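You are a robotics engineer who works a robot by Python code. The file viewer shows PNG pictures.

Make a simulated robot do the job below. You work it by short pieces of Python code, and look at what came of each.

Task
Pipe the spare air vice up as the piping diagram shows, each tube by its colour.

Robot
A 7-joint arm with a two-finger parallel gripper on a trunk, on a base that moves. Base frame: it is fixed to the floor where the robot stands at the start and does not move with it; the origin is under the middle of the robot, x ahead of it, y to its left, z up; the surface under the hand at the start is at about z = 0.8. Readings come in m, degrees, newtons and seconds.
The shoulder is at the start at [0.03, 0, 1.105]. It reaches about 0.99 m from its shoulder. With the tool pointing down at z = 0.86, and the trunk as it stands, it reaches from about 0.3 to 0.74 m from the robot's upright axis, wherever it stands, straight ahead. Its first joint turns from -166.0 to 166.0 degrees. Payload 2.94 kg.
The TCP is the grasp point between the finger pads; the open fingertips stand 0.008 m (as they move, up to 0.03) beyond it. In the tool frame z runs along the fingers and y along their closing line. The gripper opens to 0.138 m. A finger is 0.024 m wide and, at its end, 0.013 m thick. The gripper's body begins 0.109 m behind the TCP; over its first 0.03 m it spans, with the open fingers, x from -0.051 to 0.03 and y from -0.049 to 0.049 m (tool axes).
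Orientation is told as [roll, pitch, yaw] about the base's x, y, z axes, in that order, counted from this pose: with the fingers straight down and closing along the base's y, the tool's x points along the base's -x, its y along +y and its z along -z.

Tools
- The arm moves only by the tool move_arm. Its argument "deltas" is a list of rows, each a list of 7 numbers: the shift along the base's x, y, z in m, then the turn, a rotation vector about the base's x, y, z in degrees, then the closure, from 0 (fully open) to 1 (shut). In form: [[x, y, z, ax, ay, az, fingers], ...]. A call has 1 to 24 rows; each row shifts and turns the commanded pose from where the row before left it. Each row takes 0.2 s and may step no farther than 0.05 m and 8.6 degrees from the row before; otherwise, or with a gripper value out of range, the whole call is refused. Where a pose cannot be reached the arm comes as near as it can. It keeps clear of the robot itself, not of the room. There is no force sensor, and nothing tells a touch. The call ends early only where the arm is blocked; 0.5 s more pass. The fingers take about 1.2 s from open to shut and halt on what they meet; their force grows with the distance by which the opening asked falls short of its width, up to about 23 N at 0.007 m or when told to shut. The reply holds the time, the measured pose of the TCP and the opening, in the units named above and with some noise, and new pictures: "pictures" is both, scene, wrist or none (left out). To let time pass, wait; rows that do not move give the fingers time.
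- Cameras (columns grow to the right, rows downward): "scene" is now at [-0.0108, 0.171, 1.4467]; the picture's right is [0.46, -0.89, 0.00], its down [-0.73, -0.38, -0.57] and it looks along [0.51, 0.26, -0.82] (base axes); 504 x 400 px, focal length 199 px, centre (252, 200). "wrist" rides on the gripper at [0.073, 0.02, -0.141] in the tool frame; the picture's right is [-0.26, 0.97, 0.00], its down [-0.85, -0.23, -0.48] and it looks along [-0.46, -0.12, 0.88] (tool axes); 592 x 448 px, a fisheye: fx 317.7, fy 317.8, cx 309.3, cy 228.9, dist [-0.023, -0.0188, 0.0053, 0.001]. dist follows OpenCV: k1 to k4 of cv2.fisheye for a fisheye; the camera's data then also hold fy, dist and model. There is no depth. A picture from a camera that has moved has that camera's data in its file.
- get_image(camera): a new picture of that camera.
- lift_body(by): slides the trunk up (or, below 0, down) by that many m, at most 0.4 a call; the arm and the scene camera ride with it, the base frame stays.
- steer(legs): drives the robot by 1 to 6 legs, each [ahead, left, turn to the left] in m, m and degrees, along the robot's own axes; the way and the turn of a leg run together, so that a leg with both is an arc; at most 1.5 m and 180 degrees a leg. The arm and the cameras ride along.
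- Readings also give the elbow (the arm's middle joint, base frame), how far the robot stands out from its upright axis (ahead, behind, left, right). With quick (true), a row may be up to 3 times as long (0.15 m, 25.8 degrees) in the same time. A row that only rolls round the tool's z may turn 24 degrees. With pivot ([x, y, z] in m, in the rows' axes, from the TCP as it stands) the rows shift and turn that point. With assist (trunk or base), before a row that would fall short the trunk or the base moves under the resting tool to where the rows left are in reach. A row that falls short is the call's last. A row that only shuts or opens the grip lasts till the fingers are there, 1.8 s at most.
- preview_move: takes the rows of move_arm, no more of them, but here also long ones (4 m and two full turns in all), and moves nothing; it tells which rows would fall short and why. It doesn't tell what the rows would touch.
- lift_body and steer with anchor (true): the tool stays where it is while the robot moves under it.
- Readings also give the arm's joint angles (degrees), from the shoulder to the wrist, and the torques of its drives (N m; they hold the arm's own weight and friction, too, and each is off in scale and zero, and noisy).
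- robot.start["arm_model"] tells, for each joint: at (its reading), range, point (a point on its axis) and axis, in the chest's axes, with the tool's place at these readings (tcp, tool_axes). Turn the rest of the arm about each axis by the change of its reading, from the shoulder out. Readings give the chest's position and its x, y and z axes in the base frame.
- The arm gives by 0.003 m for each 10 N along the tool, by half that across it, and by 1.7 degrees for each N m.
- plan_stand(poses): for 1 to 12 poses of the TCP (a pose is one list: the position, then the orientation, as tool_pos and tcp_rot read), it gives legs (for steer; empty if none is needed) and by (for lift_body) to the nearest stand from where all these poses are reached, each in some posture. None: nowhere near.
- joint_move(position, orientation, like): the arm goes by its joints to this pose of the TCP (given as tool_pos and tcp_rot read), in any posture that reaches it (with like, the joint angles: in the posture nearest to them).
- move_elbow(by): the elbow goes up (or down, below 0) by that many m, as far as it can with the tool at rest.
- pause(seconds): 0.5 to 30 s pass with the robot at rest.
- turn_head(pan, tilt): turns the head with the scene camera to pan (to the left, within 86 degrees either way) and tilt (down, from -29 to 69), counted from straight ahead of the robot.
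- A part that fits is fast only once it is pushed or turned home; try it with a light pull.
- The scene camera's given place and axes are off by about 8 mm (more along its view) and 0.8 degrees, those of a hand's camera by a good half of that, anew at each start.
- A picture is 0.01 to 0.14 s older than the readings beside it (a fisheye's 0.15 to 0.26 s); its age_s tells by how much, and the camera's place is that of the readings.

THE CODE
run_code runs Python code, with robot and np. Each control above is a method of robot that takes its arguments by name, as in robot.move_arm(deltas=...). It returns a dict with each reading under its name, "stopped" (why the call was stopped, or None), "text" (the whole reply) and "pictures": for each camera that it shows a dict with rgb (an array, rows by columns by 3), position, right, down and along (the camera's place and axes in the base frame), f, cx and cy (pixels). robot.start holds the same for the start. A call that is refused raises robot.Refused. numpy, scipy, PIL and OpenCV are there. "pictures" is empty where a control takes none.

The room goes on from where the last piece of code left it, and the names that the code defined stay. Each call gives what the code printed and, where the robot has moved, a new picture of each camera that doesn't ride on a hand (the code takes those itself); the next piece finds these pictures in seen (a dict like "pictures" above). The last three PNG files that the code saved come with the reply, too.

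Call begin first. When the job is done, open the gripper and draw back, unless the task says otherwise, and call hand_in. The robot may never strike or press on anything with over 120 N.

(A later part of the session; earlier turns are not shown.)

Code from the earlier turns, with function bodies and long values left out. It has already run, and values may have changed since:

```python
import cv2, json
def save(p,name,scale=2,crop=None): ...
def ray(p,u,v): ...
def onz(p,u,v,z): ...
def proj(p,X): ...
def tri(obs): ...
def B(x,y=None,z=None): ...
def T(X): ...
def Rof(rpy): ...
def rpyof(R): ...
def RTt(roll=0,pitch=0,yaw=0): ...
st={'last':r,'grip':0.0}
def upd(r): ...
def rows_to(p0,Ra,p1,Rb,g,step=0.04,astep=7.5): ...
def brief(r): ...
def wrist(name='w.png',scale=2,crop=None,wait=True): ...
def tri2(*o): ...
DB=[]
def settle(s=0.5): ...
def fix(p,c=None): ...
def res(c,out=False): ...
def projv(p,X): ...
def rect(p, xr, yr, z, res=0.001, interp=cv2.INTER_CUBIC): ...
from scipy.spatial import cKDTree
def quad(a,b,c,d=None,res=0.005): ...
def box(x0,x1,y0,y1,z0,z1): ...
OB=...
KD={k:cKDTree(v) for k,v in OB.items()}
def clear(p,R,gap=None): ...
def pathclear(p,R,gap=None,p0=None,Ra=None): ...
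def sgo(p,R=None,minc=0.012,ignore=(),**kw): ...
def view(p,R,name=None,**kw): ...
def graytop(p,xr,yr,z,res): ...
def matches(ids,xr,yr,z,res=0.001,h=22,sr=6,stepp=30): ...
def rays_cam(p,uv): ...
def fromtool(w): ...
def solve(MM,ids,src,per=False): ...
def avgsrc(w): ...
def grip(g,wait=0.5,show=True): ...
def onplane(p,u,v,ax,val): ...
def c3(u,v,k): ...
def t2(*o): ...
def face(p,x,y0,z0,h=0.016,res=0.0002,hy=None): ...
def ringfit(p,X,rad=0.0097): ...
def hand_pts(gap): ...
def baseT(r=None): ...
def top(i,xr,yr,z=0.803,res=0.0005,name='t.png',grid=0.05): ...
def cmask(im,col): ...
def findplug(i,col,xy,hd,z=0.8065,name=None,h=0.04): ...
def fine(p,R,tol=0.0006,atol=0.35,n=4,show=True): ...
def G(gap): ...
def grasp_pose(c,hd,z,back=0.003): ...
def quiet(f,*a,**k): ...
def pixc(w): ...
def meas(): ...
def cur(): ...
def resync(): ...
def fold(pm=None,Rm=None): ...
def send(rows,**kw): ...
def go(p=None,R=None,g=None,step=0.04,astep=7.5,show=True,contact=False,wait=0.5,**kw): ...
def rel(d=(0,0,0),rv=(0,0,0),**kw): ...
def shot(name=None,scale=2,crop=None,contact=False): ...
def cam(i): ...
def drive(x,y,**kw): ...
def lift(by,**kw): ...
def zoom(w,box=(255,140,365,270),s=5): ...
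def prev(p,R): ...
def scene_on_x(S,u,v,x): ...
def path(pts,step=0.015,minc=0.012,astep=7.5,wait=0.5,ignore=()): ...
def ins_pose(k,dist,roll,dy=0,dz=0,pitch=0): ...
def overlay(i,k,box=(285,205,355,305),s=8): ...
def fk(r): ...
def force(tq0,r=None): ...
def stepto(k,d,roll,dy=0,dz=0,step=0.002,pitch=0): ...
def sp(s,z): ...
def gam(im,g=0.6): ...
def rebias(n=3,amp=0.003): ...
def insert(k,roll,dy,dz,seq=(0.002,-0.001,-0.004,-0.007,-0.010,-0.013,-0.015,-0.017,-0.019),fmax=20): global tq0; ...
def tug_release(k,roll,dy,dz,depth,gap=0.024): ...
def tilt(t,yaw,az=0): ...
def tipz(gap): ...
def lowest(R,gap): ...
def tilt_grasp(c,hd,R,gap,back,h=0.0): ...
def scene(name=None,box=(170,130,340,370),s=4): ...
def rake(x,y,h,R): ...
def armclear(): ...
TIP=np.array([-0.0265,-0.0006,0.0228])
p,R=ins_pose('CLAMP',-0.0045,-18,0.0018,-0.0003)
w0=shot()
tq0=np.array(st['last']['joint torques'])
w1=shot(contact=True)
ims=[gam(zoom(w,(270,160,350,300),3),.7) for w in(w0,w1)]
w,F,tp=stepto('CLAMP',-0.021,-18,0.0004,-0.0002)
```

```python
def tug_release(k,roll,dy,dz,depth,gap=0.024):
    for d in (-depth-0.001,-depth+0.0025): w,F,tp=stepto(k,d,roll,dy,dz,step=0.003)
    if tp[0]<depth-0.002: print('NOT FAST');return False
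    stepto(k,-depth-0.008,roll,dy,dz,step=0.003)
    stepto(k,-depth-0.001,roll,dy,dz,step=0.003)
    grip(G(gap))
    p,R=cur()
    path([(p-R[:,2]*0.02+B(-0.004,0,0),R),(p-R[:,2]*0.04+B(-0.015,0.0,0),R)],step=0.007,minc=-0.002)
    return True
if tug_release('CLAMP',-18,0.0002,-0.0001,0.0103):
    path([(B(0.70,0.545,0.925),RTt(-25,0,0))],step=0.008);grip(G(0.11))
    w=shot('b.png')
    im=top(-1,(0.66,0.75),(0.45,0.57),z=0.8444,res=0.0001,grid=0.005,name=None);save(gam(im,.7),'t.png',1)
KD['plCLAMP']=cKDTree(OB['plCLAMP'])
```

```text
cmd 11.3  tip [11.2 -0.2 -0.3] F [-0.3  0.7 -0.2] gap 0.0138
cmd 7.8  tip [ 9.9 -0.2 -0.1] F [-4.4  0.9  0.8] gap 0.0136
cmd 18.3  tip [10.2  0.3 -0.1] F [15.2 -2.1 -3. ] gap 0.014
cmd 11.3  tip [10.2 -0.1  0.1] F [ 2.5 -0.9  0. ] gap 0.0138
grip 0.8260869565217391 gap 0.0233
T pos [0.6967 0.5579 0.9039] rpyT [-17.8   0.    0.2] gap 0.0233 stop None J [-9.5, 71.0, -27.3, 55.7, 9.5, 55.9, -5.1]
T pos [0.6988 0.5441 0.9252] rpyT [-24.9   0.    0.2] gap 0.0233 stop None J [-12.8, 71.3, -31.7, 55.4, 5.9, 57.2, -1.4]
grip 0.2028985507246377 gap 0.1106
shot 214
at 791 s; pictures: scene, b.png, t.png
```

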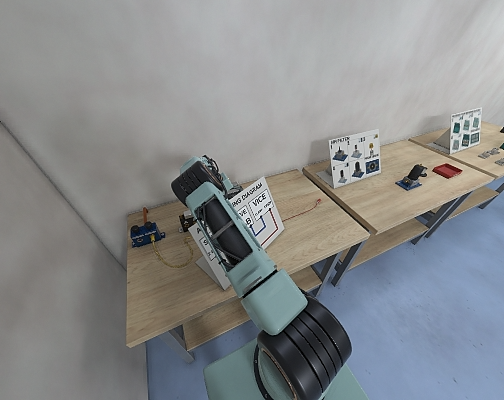

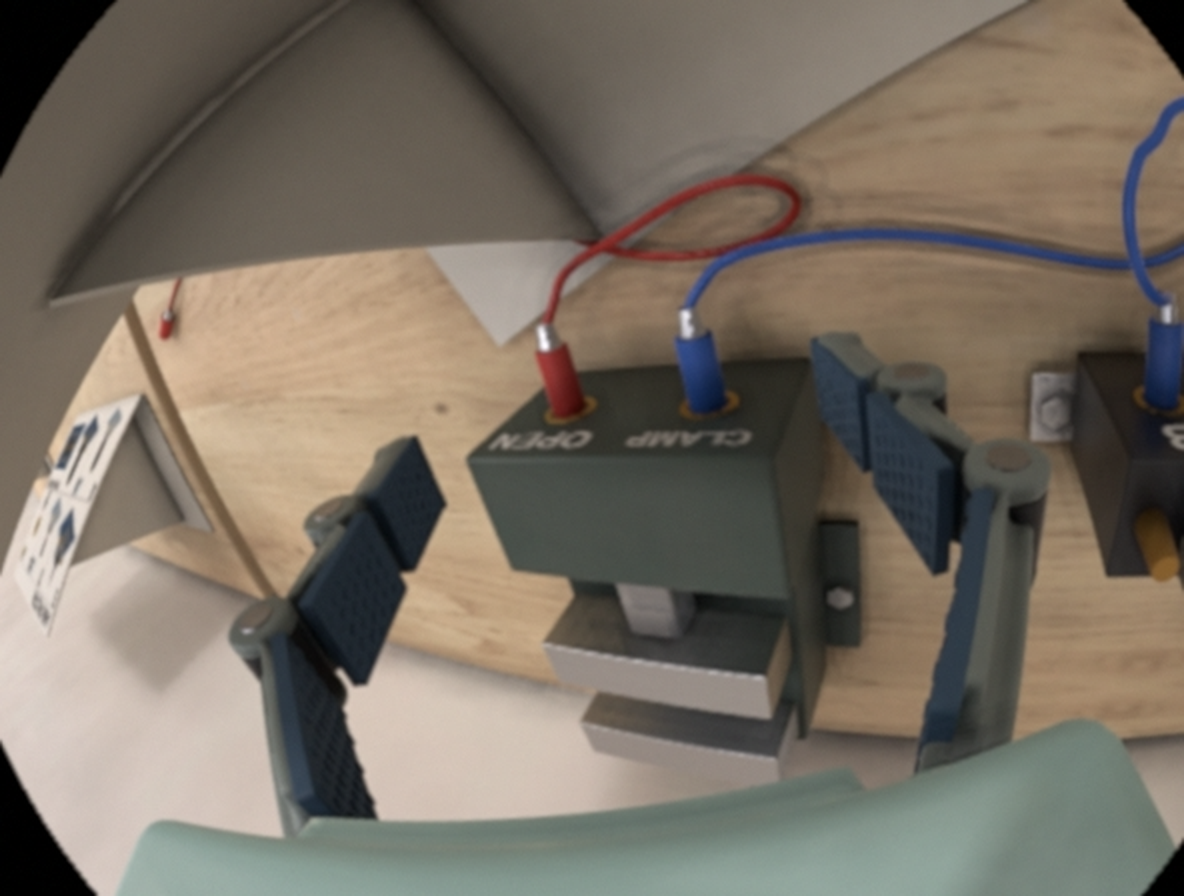

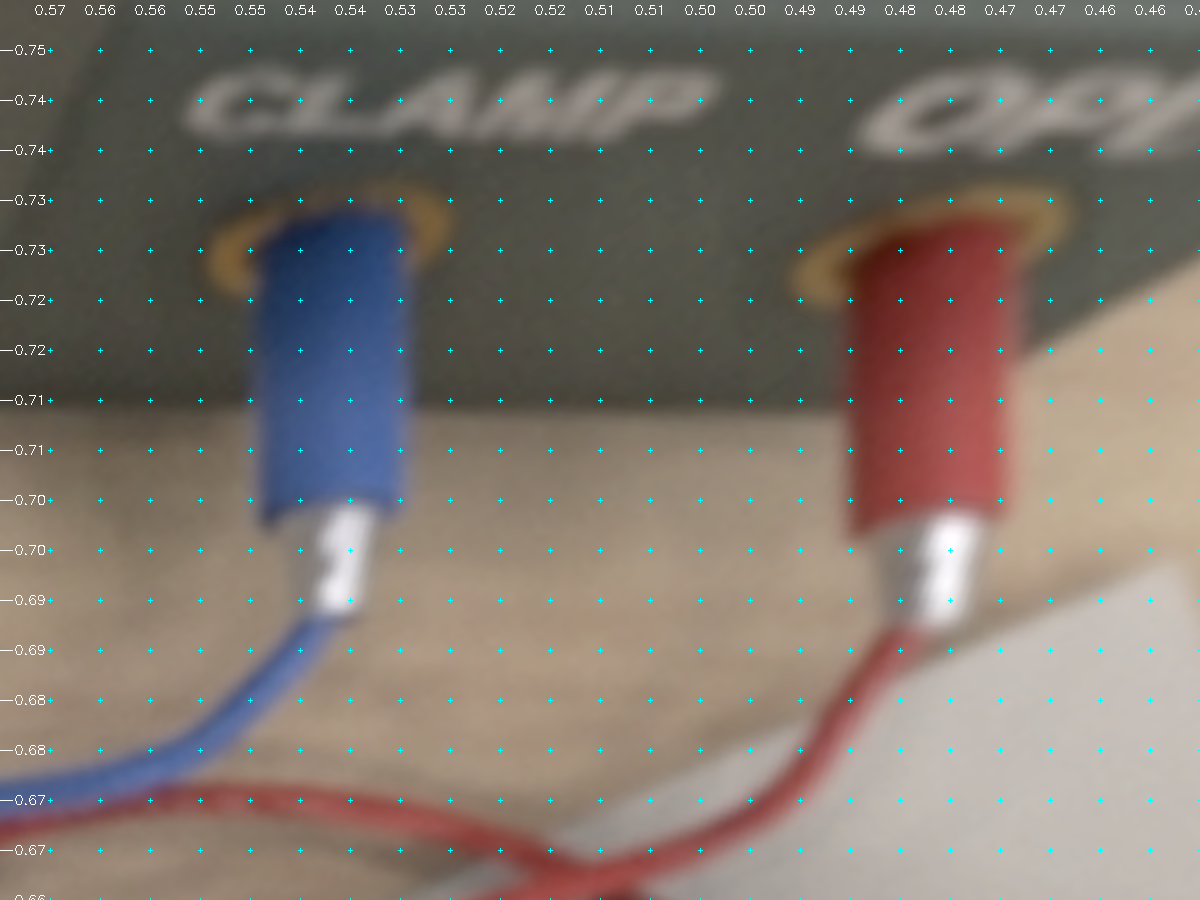

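```python
grip(G(0.04))
path([(B(0.70,0.62,0.95),RTt(-22,0,0)),(B(0.70,0.68,1.06),RTt(-5,-5,0)),(B(0.68,0.68,1.18),RTt(0,-8,0)),(B(0.56,0.66,1.22),RTt(0,0,0))],step=0.025)
drive(0.012,0.20)
path([(B(0.62,0.16,1.15),RTt(0,0,0)),(B(0.64,0.14,1.02),RTt(0,0,0))],step=0.03);grip(0.2)
shot('b.png');top(-1,(0.45,0.9),(-0.05,0.55),z=0.805,res=0.0005)
r=upd(robot.turn_head(pan=0,tilt=45))
```

```text
grip 0.7101449275362319 gap 0.0398
T pos [0.5601 0.6607 1.2176] rpyT [ 0.1 -0.1  0.2] gap 0.0398 stop None J [-15.8, 24.6, -23.8, 81.4, 9.9, 76.1, -8.0]
base [0.0114 0.2037 0.8   ] stop None dt 4.600000000000023
T pos [0.5597 0.2035 1.2175] rpyT [ 0.  -0.1  0.5] gap 0.0398 stop None J [-15.8, 24.6, -23.8, 81.4, 9.9, 76.0, -8.0]
!! off by [ 0.6 -2.2  4. ] [-0.1  0.2 -0.1]
time_s: 806.0
tool_pos: [0.5932, 0.2784, 1.024]
tcp_rot: [-0.1, 0.2, 12.9]
finger_gap: 0.0398
joint angles: [-4.1, 48.8, -19.3, 73.6, 16.5, 60.5, -16.2]
joint torques: [-0.44, -21.94, -3.38, -8.86, 0.07, 0.0, 0.03]
elbow: [0.2764, 0.2871, 1.4398]
trunk travel left (down, up): [-0.447, 0.006]
robot x, y, heading: [-0.0346, 0.2008, 13.7]
stands out: [0.682, 0.283, 0.283, 0.283]
chest position: [-0.0363, 0.2024, 1.2277]
chest axes: [[0.9709, 0.2394, 0.0], [-0.2394, 0.9709, 0.0], [0.0, 0.0, 1.0]]
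head pan, tilt: [-25.0, 42.0]
Traceback (most recent call last):
  File "code106", line 5, in <module>
    path([(B(0.62,0.16,1.15),RTt(0,0,0)),(B(0.64,0.14,1.02),RTt(0,0,0))],step=0.03);grip(0.2)
    ~~~~^^^^^^^^^^^^^^^^^^^^^^^^^^^^^^^^^^^^^^^^^^^^^^^^^^^^^^^^^^^^^^^^^^^^^^^^^^^
  File "code38", line 9, in path
    if not fold(): print(r['text']);resync();raise Exception('off')
                                             ^^^^^^^^^^^^^^^^^^^^^^
Exception: off
at 806 s; pictures: scene
```

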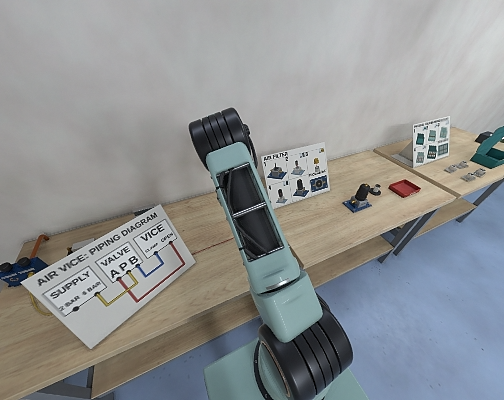

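```python
rebias(2);grip(0.2)
shot('b.png');top(-1,(0.45,0.9),(-0.05,0.55),z=0.805,res=0.0005)
r=upd(robot.turn_head(pan=0,tilt=45))
```

```text
bias mm [-0.44  1.46 -2.27] sd [0.69 0.72 0.65] deg [ 0.05 -0.01  0.  ]
grip 0.2 gap 0.111
shot 215
at 813 s; pictures: scene, b.png, t.png
```

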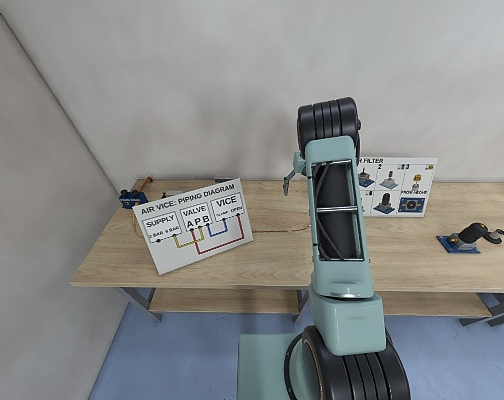

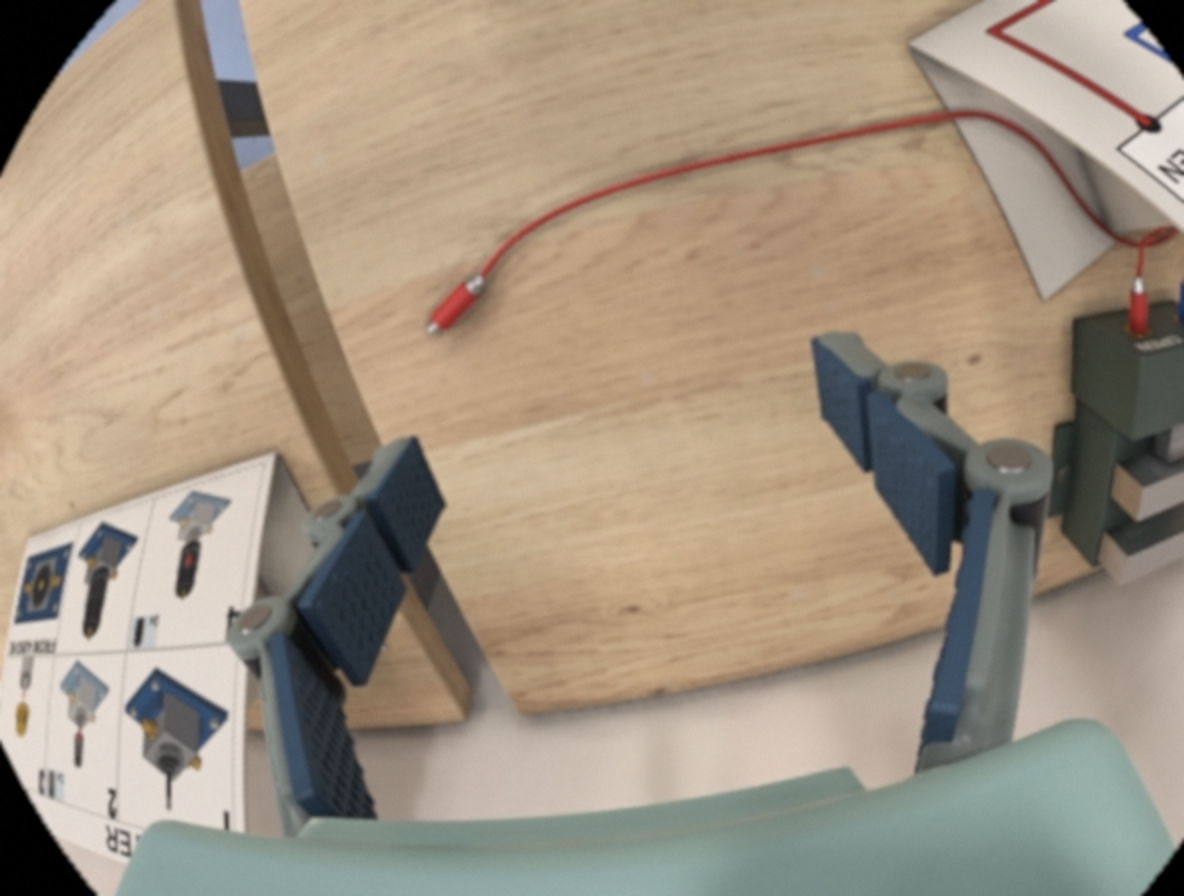

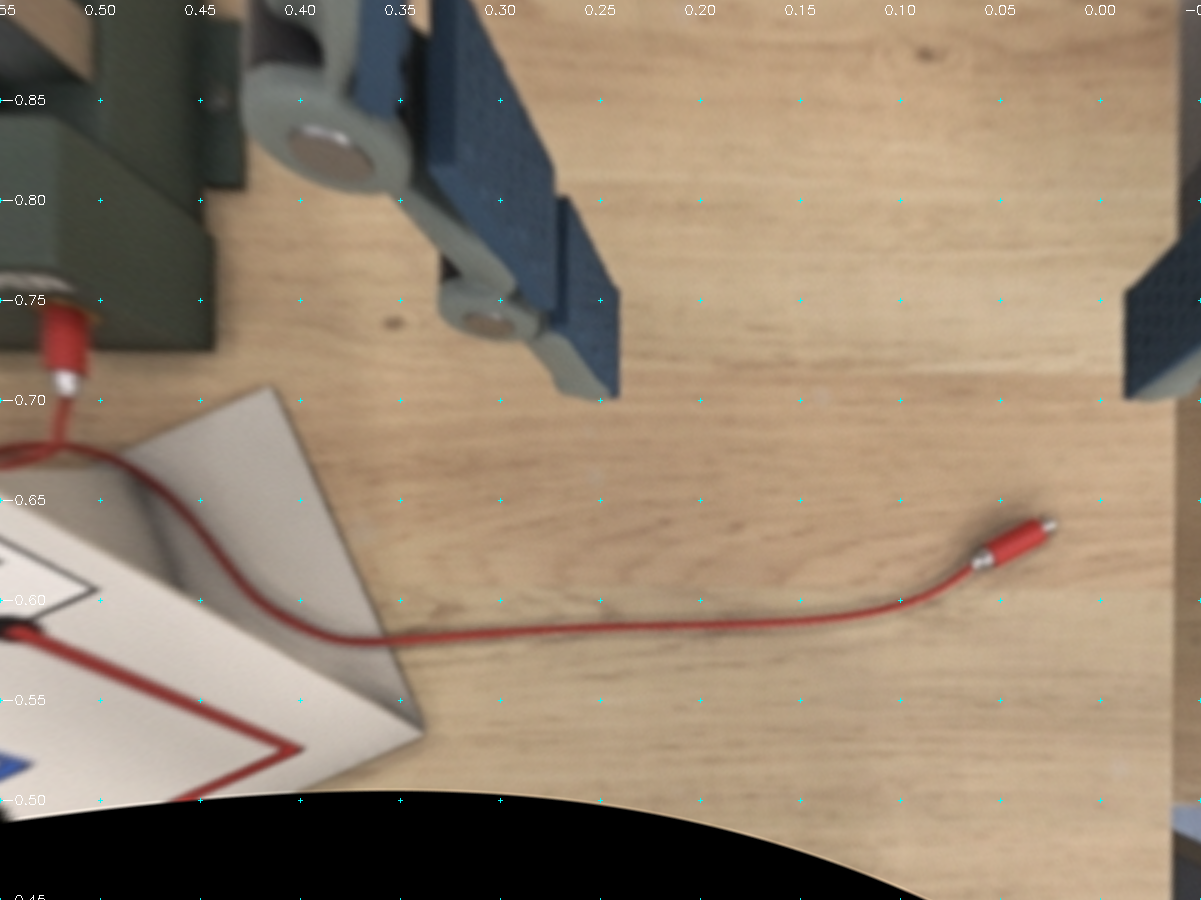

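```python
print(baseT())
print(cur())
print(TIP)
print(KD.keys())
```

```text
[0.0115 0.2034 0.7   ]
(array([0.5923, 0.2798, 1.0218]), array([[-0.9747, -0.2233, -0.0031],
       [-0.2233,  0.9747, -0.0015],
       [ 0.0034, -0.0007, -1.    ]]))
[-0.0265 -0.0006  0.0228]
dict_keys(['board', 'foot', 'ribL', 'ribR', 'vice', 'valve', 'supply', 'wall', 'nb', 'nbsign', 'plB', 'plP', 'pl6', 'plOPEN', 'plCLAMP'])
at 813 s; pictures: none, as the robot has not moved
```

```python
print(T(cur()[0]))
grip(G(0.03))
c0=np.array([0.628,0.042]);hd0=-64
p,R=grasp_pose(c0,hd0,0.865,0.005)
print(prev(p,R))
path([(B(0.635,0.07,0.95),RTt(0,0,-35)),(p+B(0,0,0.03),R),(p,R)],step=0.025)
rebias(2)
w=shot('w.png')
c,hd=findplug(-1,'red',c0,hd0,z=0.807,name='f.png')
```

```text
[0.6401 0.1394 1.0218]
grip 0.782608695652174 gap 0.0302
every row is in reach
T pos [0.6263 0.0478 0.8639] rpyT [ -0.2   0.  -63.9] gap 0.0302 stop None J [0.0, 67.0, -28.1, 71.6, 34.6, 49.8, 28.9]
bias mm [ 0.88  0.38 -0.36] sd [0.56 0.76 0.37] deg [-0.03  0.13  0.1 ]
shot 216
plug c=[0.6291 0.0428] hd=-63.1 L=0.0278 W=0.0133
at 823 s; pictures: scene, w.png, f.png
```

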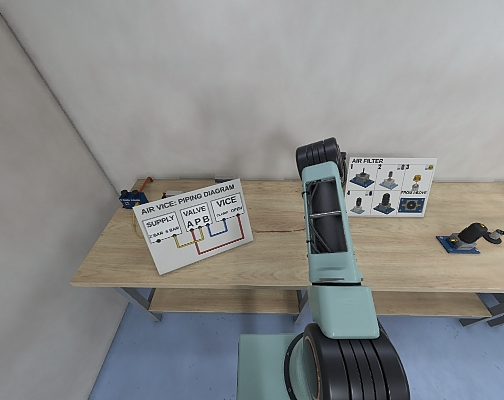

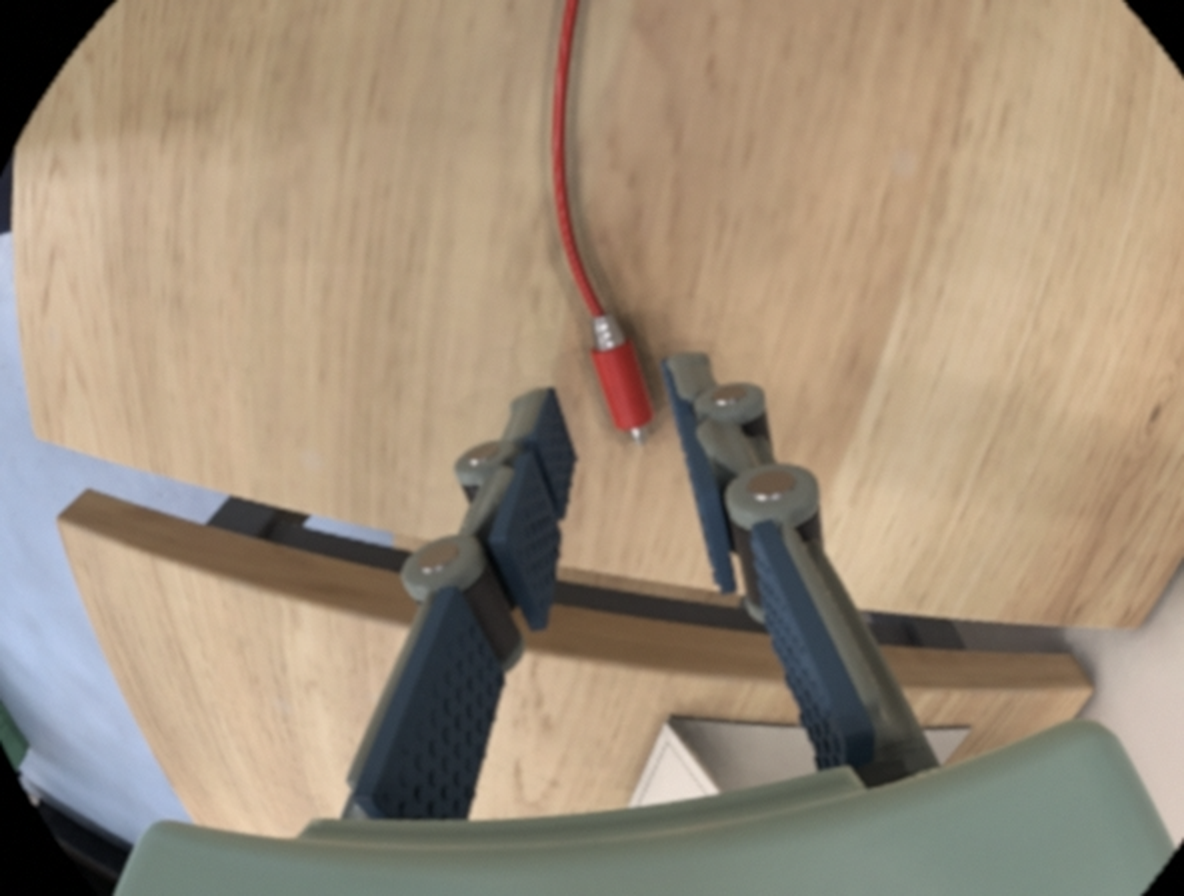

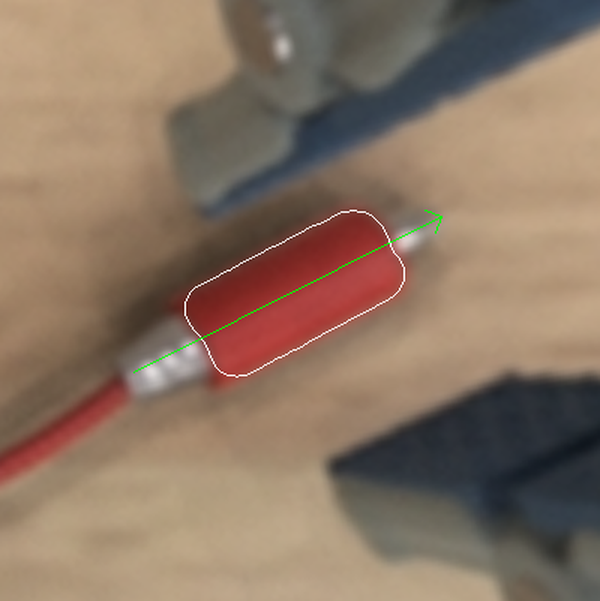

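```python
grip(G(0.021))
p,R=grasp_pose(c,hd,0.84,0.005)
go(p,R,step=0.01)
w=shot()
c2,hd2=findplug(-1,'red',c,hd,z=0.807)
tq0=np.array(st['last']['joint torques'])
p,R=grasp_pose(c,hd,0.8295,0.005)
go(p,R,step=0.004,contact=True)
print(force(tq0))
w=shot('w.png',3,(220,140,400,320),contact=True)
```

```text
grip 0.8478260869565217 gap 0.0212
T pos [0.6276 0.0475 0.841 ] rpyT [  0.3  -0.1 -63.4] gap 0.0212 stop None J [0.7, 69.3, -26.8, 70.9, 35.1, 47.5, 28.1]
shot 217
plug c=[0.6284 0.0417] hd=-63.5 L=0.0278 W=0.0131
lag mm [-0.4  0.8  0.3] deg [ 0.  -0.3 -0.3] tq [-0.66, -23.82, -4.62, -6.84, 0.11, -0.02, 0.01]
T pos [0.6265 0.048  0.8298] rpyT [  0.3  -0.1 -63.4] gap 0.0212 stop None J [1.0, 70.6, -26.4, 70.2, 35.3, 46.8, 28.1]
[ 0.0562  0.1836 -0.559 ]
shot 218
at 827 s; pictures: scene, w.png
```

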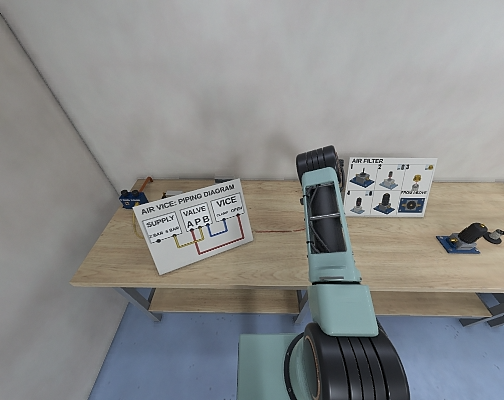

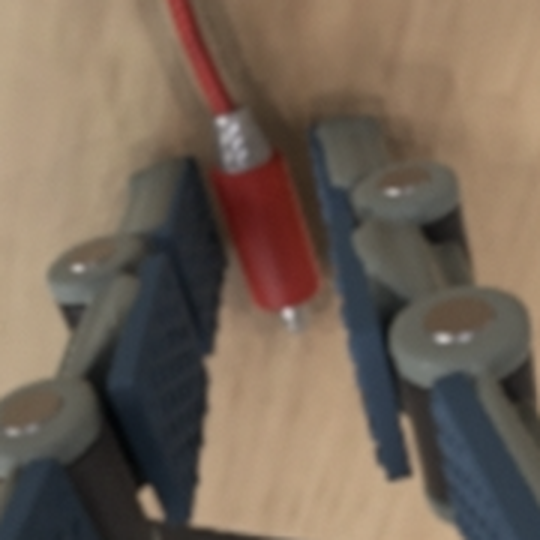

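```python
grip(1.0)
print(force(tq0))
p,R=cur()
go(p+B(0,0,0.03),R,step=0.008)
w=shot('w.png')
ims=[zoom(DB[i]).copy() for i in (39,118,176,len(DB)-1)]
for im in ims:
    for r_ in (490,500,510,520): cv2.line(im,(0,r_),(60,r_),(255,255,255),1)
save(np.hstack([im[:, 50:500] for im in ims]),'z.png',1)
print(st['last']['finger_gap'])
```

```text
grip 1.0 gap 0.0141
[-0.0445  0.0453  0.1169]
T pos [0.6267 0.0468 0.8577] rpyT [  0.3  -0.1 -63.4] gap 0.0141 stop None J [0.5, 67.1, -27.1, 72.1, 34.3, 48.5, 28.2]
shot 219
0.0141
at 829 s; pictures: scene, w.png, z.png
```

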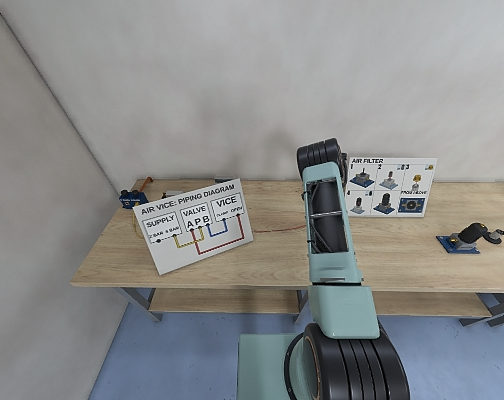

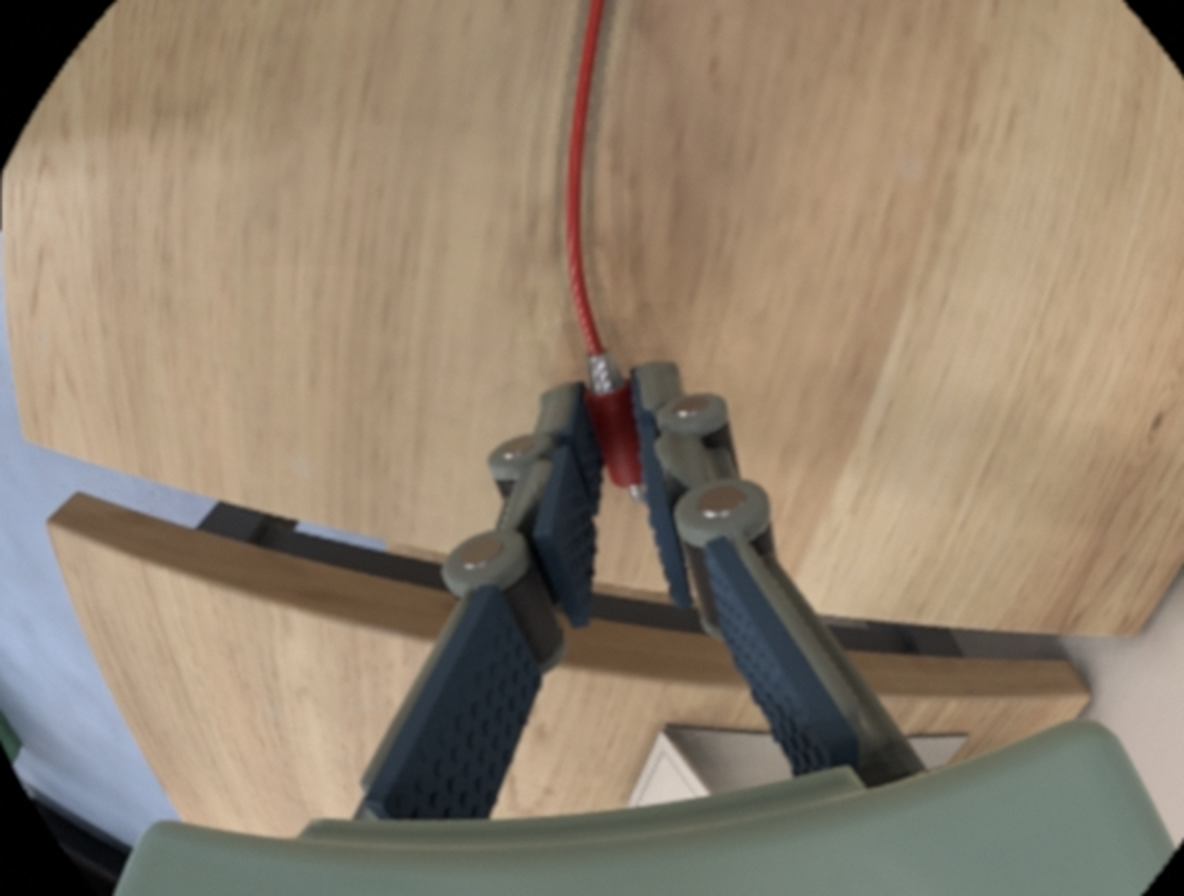

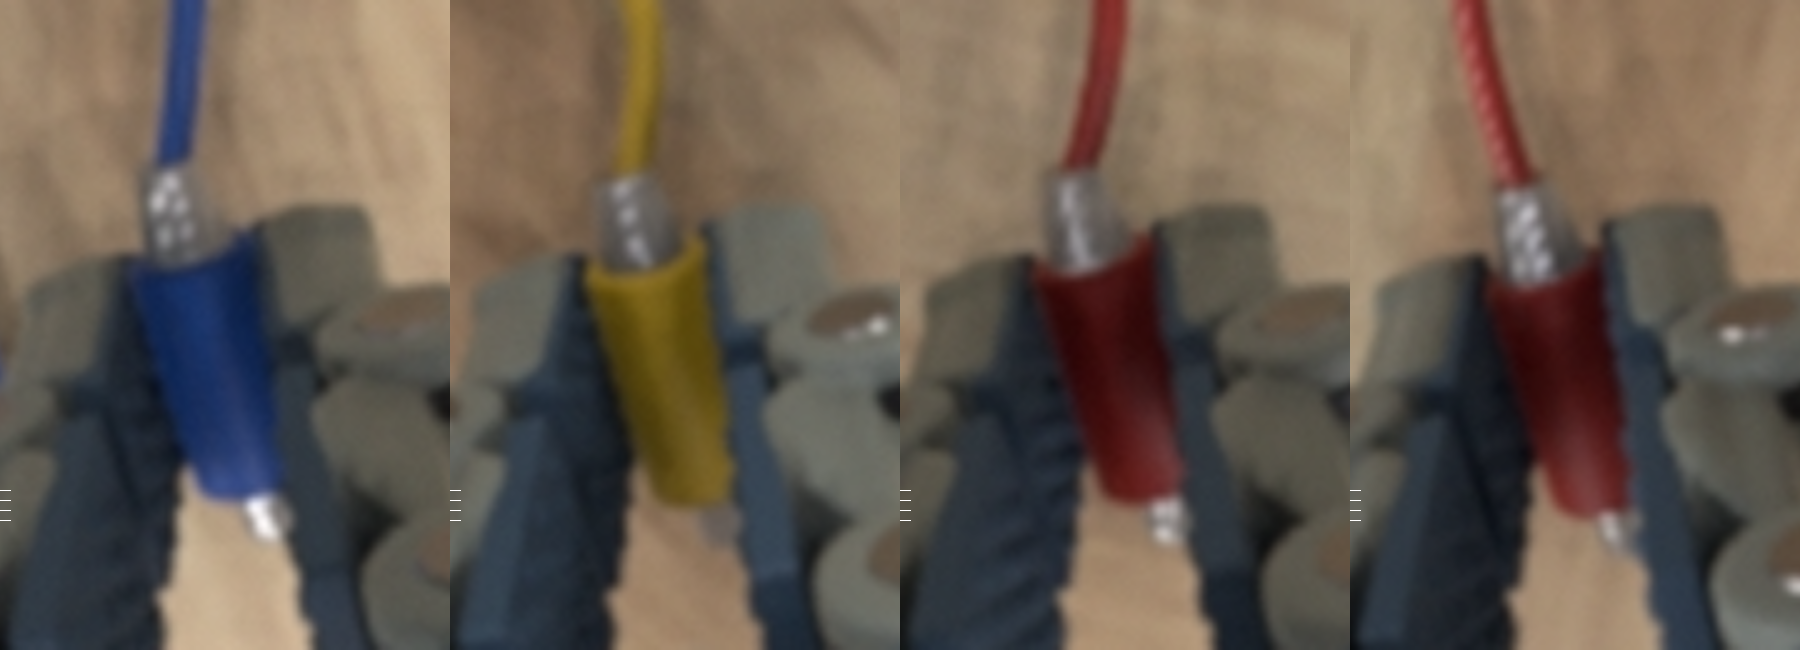

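```python
TIP=np.array([-0.0281,-0.0006,0.023])
P1=[(B(0.68,0.07,0.97),tilt(5,-55)),(B(0.73,0.14,1.08),tilt(14,-45)),(B(0.75,0.22,1.15),tilt(17,-35))]
for p,R in P1: print(prev(p,R))
path(P1,step=0.02)
w=shot('w.png')
```

```text
every row is in reach
every row is in reach
every row is in reach
T pos [0.7493 0.2199 1.1499] rpyT [  9.8 -13.9 -36.3] gap 0.0141 stop None J [-15.1, 48.7, -30.7, 57.3, 26.1, 62.6, 24.1]
shot 220
at 835 s; pictures: scene, w.png
```

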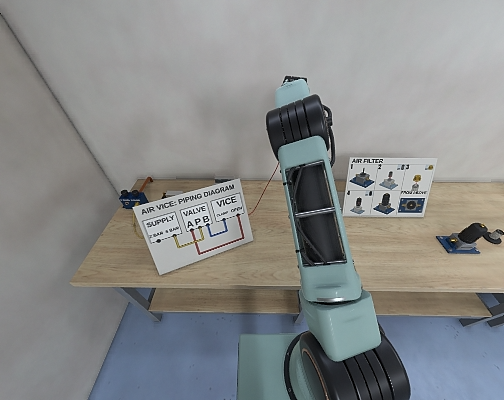

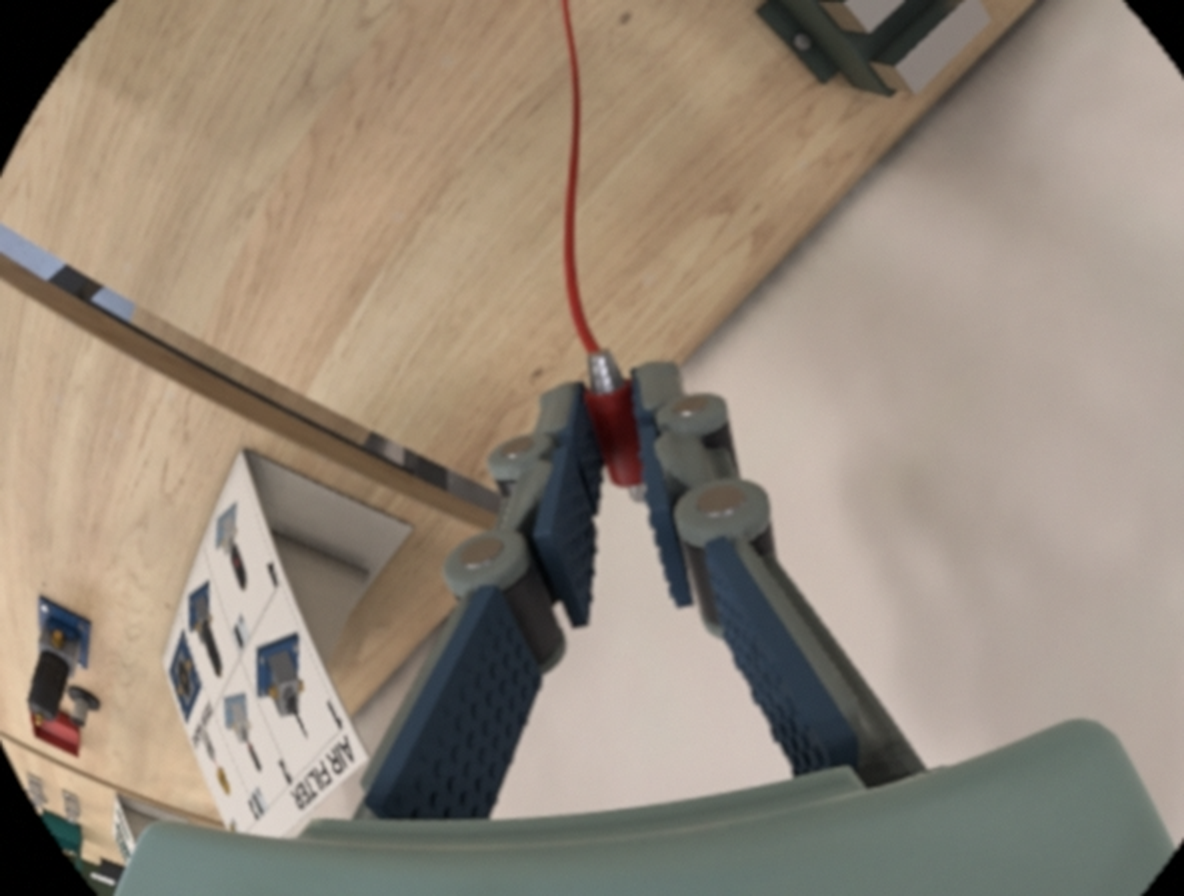

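```python
drive(0.012,0.36,anchor=True)
P1=[(B(0.75,0.32,1.20),tilt(17,-30)),(B(0.745,0.42,1.23),tilt(15,-20))]
for p,R in P1: print(prev(p,R))
path(P1,step=0.02)
w=shot('w.png')
scene('s.png',(100,60,400,300))
```

```text
base [0.0122 0.3586 0.7   ] stop None dt 4.100000000000023
T pos [0.7496 0.2225 1.1508] rpyT [  9.8 -13.9 -36.3] gap 0.0141 stop None J [1.8, 51.5, -27.4, 50.7, 28.1, 66.1, 11.2]
every row is in reach
every row is in reach
T pos [0.7447 0.4193 1.2299] rpyT [  5.4 -14.3 -20.6] gap 0.0141 stop None J [-13.8, 48.5, -26.2, 41.8, 20.0, 77.4, 17.5]
shot 221
at 843 s; pictures: scene, w.png, s.png
```

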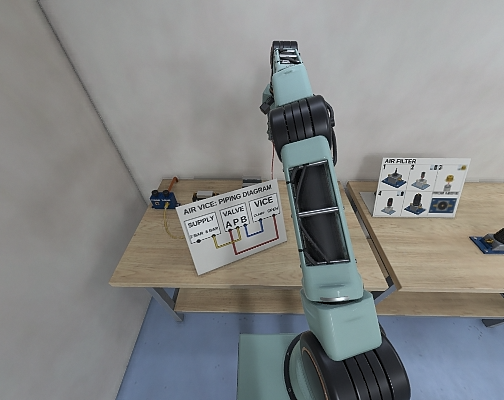

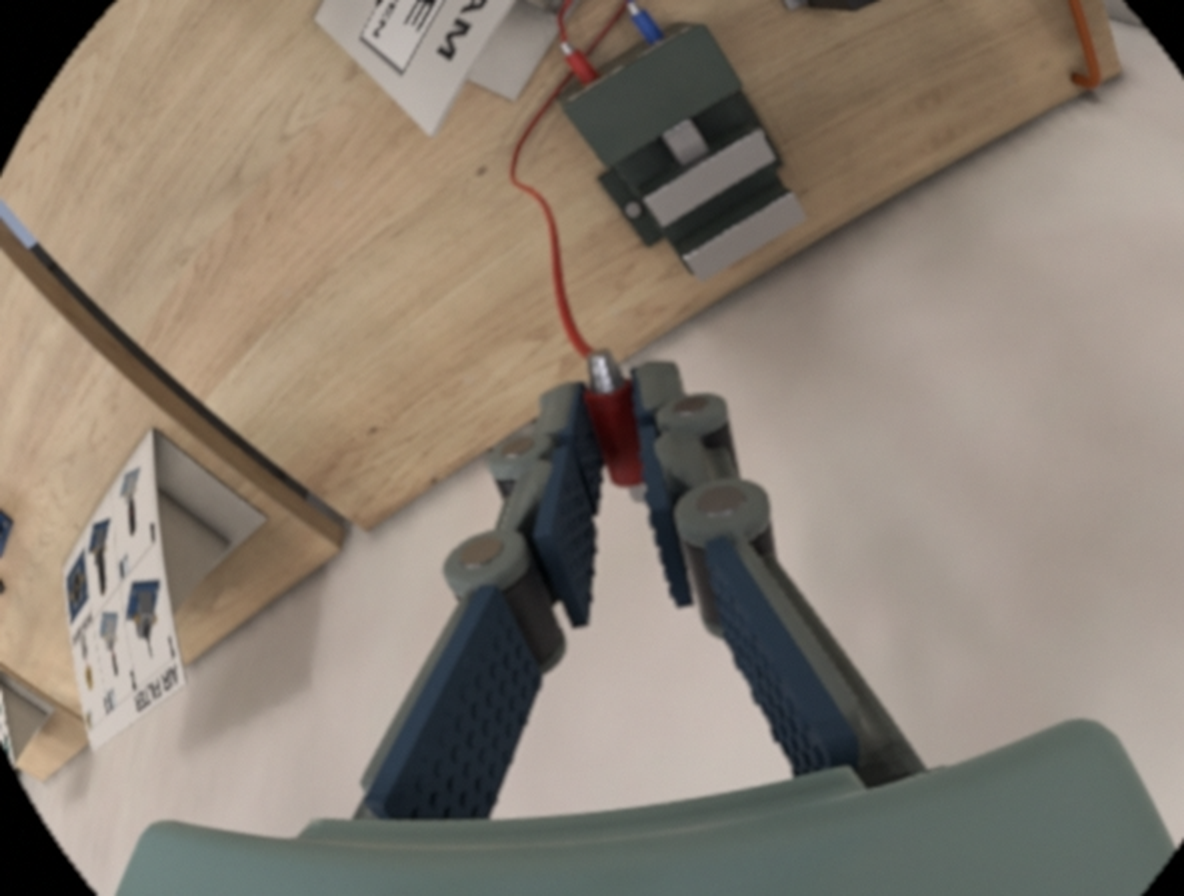

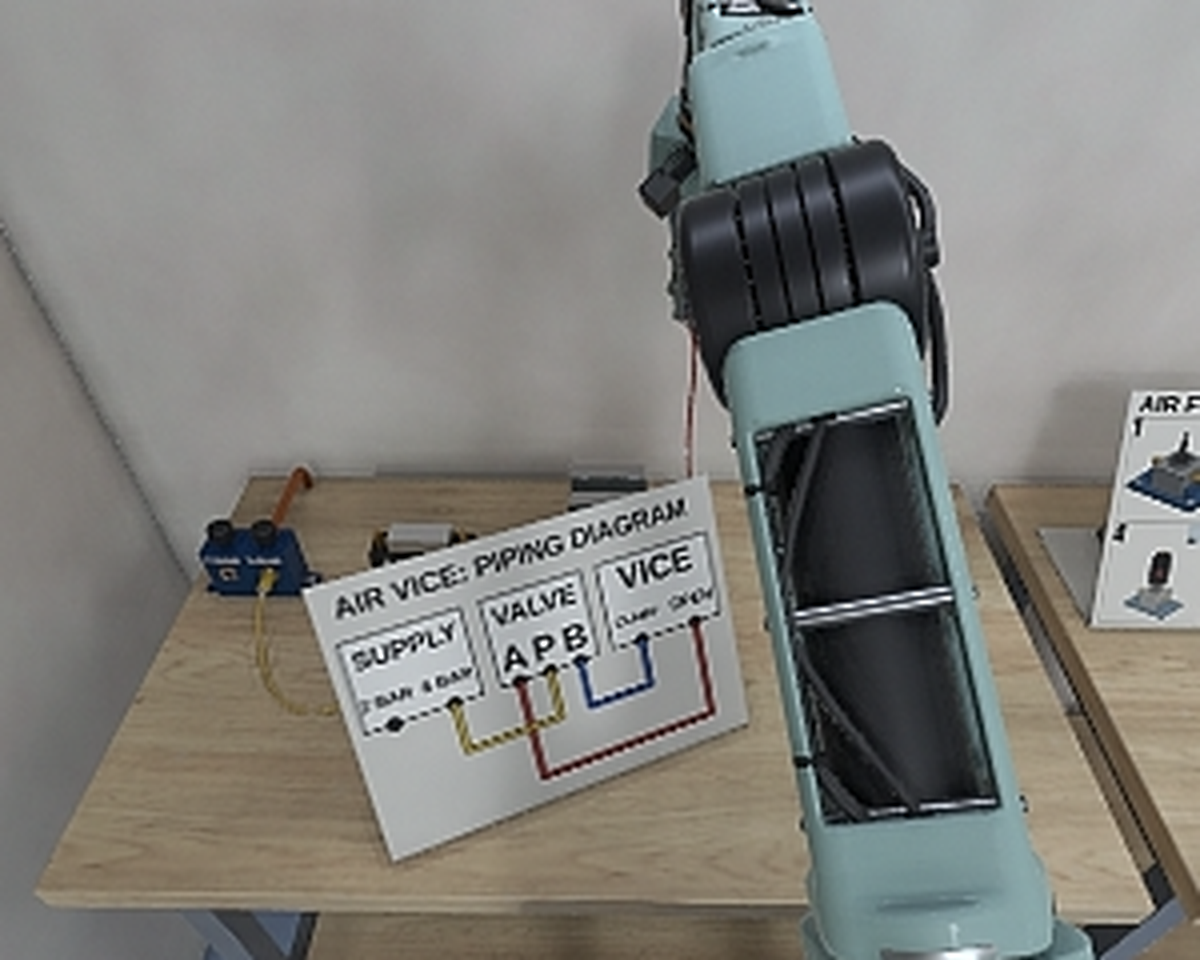

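```python
drive(0.012,0.52,anchor=True)
for p,R in [(B(0.72,0.48,1.28),tilt(10,-10)),(B(0.68,0.52,1.30),tilt(5,0)),(B(0.66,0.55,1.36),tilt(8,0)),(B(0.66,0.55,1.42),tilt(15,0)),(B(0.66,0.55,1.46),tilt(25,0))]: print(T(p),prev(p,R))
path([(B(0.72,0.48,1.28),tilt(10,-10)),(B(0.68,0.52,1.29),tilt(5,0))],step=0.015)
w=shot('w.png',3,(150,0,480,260))
```

```text
base [0.0101 0.5233 0.5   ] stop None dt 4.0
T pos [0.7444 0.4181 1.229 ] rpyT [  5.4 -14.4 -20.7] gap 0.0141 stop None J [2.5, 50.5, -23.5, 37.5, 22.1, 79.6, 4.1]
[0.72 0.48 1.28] every row is in reach
[0.68 0.52 1.3 ] every row is in reach
[0.66 0.55 1.36] every row is in reach
[0.66 0.55 1.42] every row is in reach
[0.66 0.55 1.46] every row is in reach
T pos [0.6794 0.5186 1.2903] rpyT [ 0.2 -4.9 -0.4] gap 0.0141 stop None J [-5.3, 46.7, -21.7, 32.3, 16.6, 97.7, -5.1]
shot 222
at 851 s; pictures: scene, w.png
```

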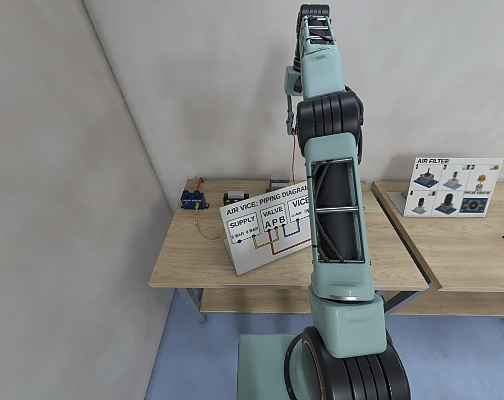

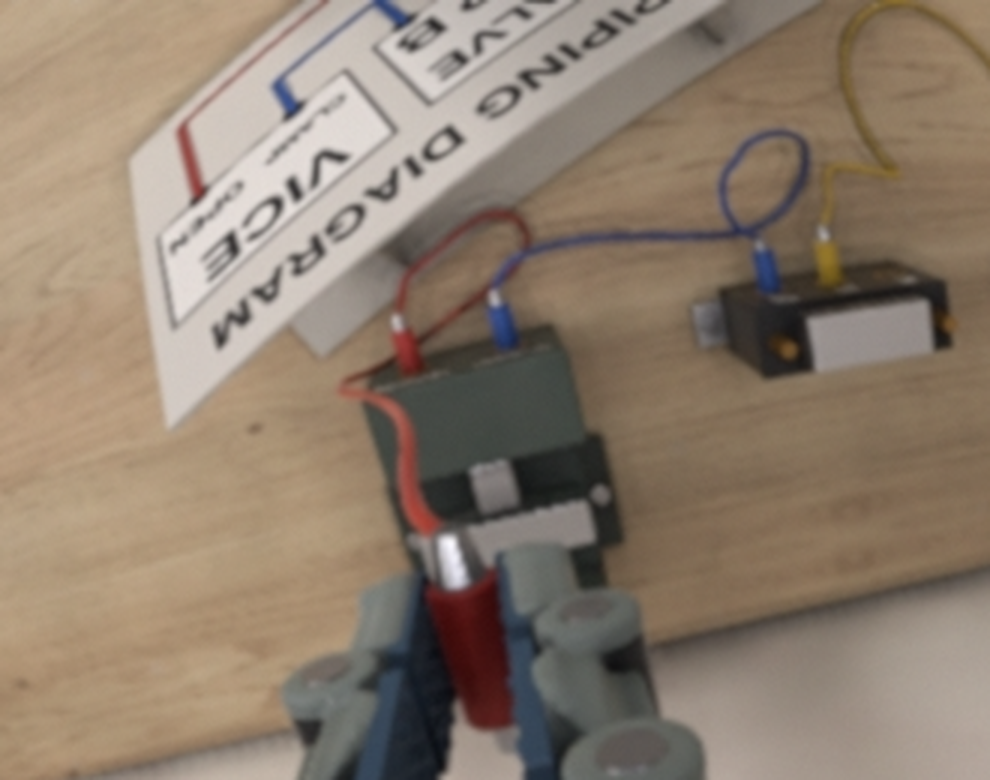

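```python
tqA=np.array(st['last']['joint torques'])
path([(B(0.665,0.60,1.30),tilt(3,0))],step=0.012)
w1=shot()
drive(0.012,0.70,anchor=True)
path([(B(0.65,0.68,1.27),tilt(0,0))],step=0.012)
w2=shot()
save(np.hstack([zoom(w1,(130,0,460,260),3),zoom(w2,(110,0,440,260),3)]),'w.png',1)
```

```text
T pos [0.665  0.6003 1.2994] rpyT [-0.2 -2.9  0.1] gap 0.0141 stop None J [-12.1, 47.4, -20.9, 29.1, 15.5, 102.0, 2.4]
shot 223
base [0.0114 0.6988 1.1   ] stop None dt 4.2999999999999545
T pos [0.665  0.6023 1.2987] rpyT [-0.2 -2.9  0.2] gap 0.0141 stop None J [5.2, 48.8, -19.8, 26.2, 15.9, 103.3, -13.3]
T pos [0.6492 0.6793 1.2696] rpyT [-0.1 -0.1  0.2] gap 0.0141 stop None J [-4.8, 42.4, -19.8, 43.3, 13.3, 95.9, -7.9]
shot 224
at 862 s; pictures: scene, w.png
```

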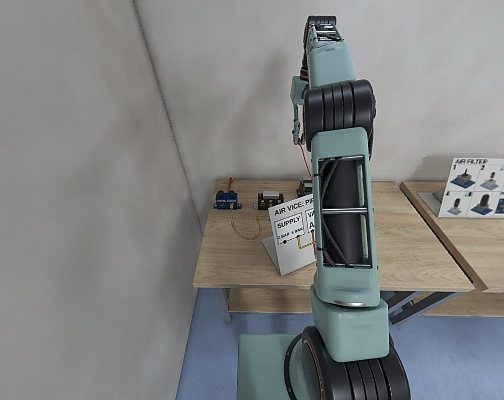

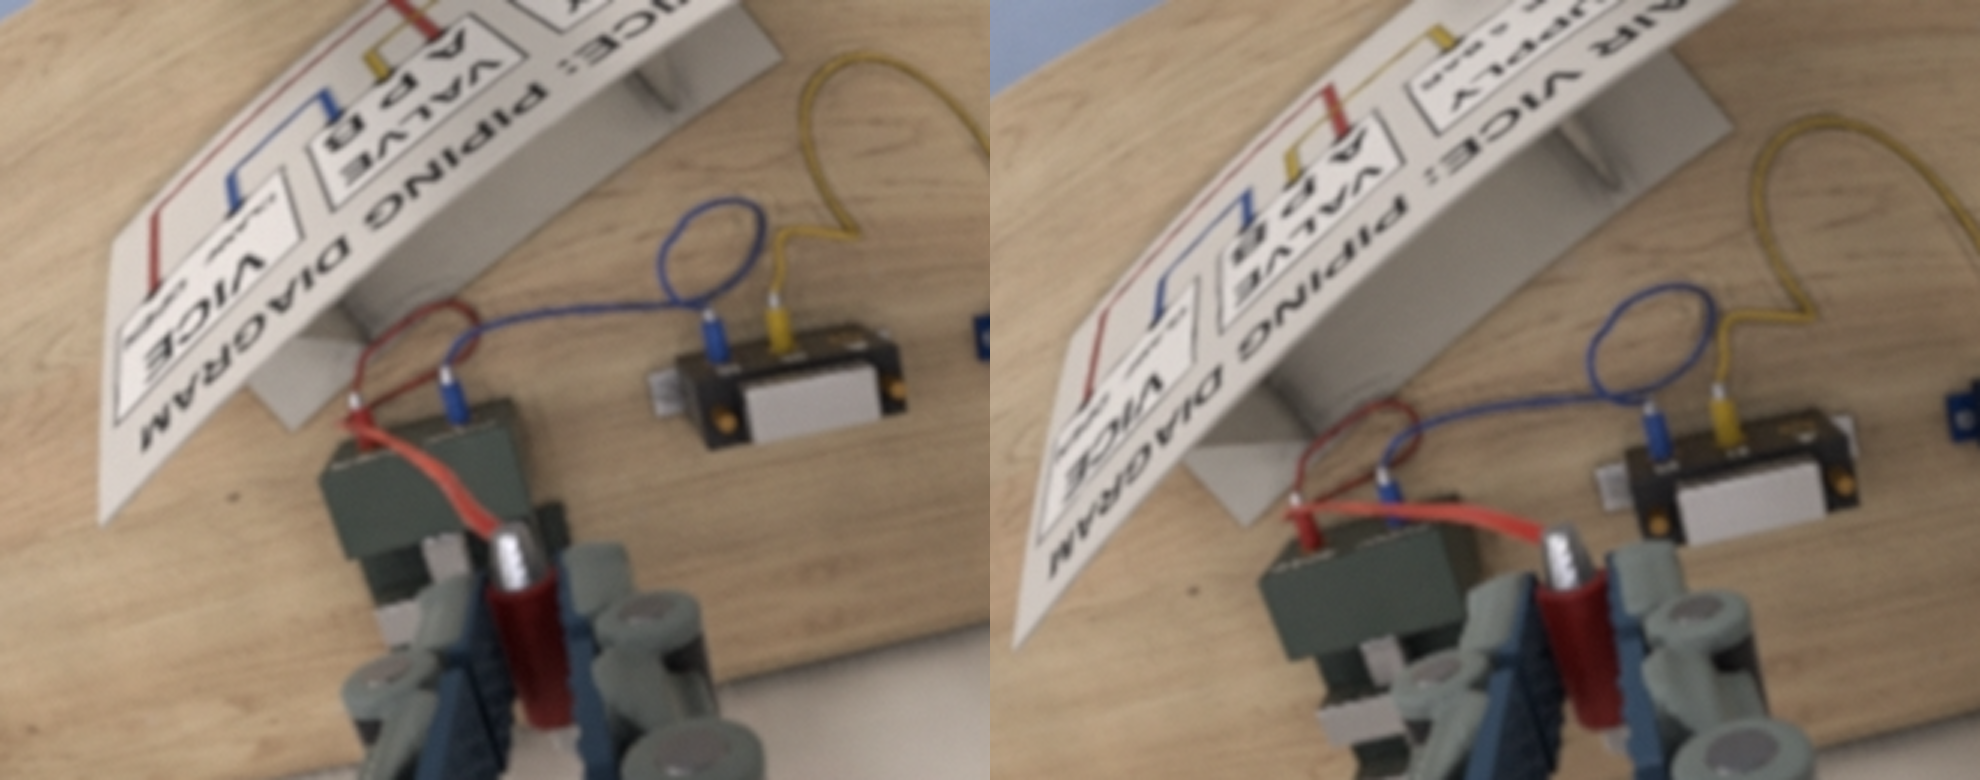

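```python
drive(0.0,0.78,anchor=True)
for p,R in [(B(0.61,0.77,1.22),tilt(0,0)),(B(0.59,0.83,1.18),tilt(0,0))]: print(prev(p,R),pathclear(p,R,None,*cur()))
path([(B(0.61,0.77,1.22),tilt(0,0))],step=0.012)
w1=shot()
path([(B(0.59,0.83,1.18),tilt(0,0))],step=0.012)
w2=shot()
save(np.hstack([zoom(w1,(70,30,400,290),3),zoom(w2,(50,30,380,290),3)]),'w.png',1)
```

```text
base [-0.0015  0.7821  0.9   ] stop None dt 2.3999999999999773
T pos [0.65   0.6788 1.269 ] rpyT [0.1 0.  0.4] gap 0.0141 stop None J [5.1, 49.3, -18.9, 30.3, 14.6, 101.6, -14.0]
every row is in reach {'board': 0.151, 'ribL': 0.208, 'ribR': 0.296}
every row is in reach {'board': 0.123, 'ribL': 0.193, 'valve': 0.284}
T pos [0.6122 0.7718 1.2207] rpyT [ 0.   0.  -0.3] gap 0.0141 stop None J [-8.6, 35.2, -19.1, 63.8, 11.0, 82.6, -7.4]
shot 225
T pos [0.5891 0.8308 1.1802] rpyT [ 0.1 -0.1 -0.2] gap 0.0141 stop None J [-15.3, 32.2, -18.1, 75.2, 9.9, 74.1, -1.5]
shot 226
at 871 s; pictures: scene, w.png
```

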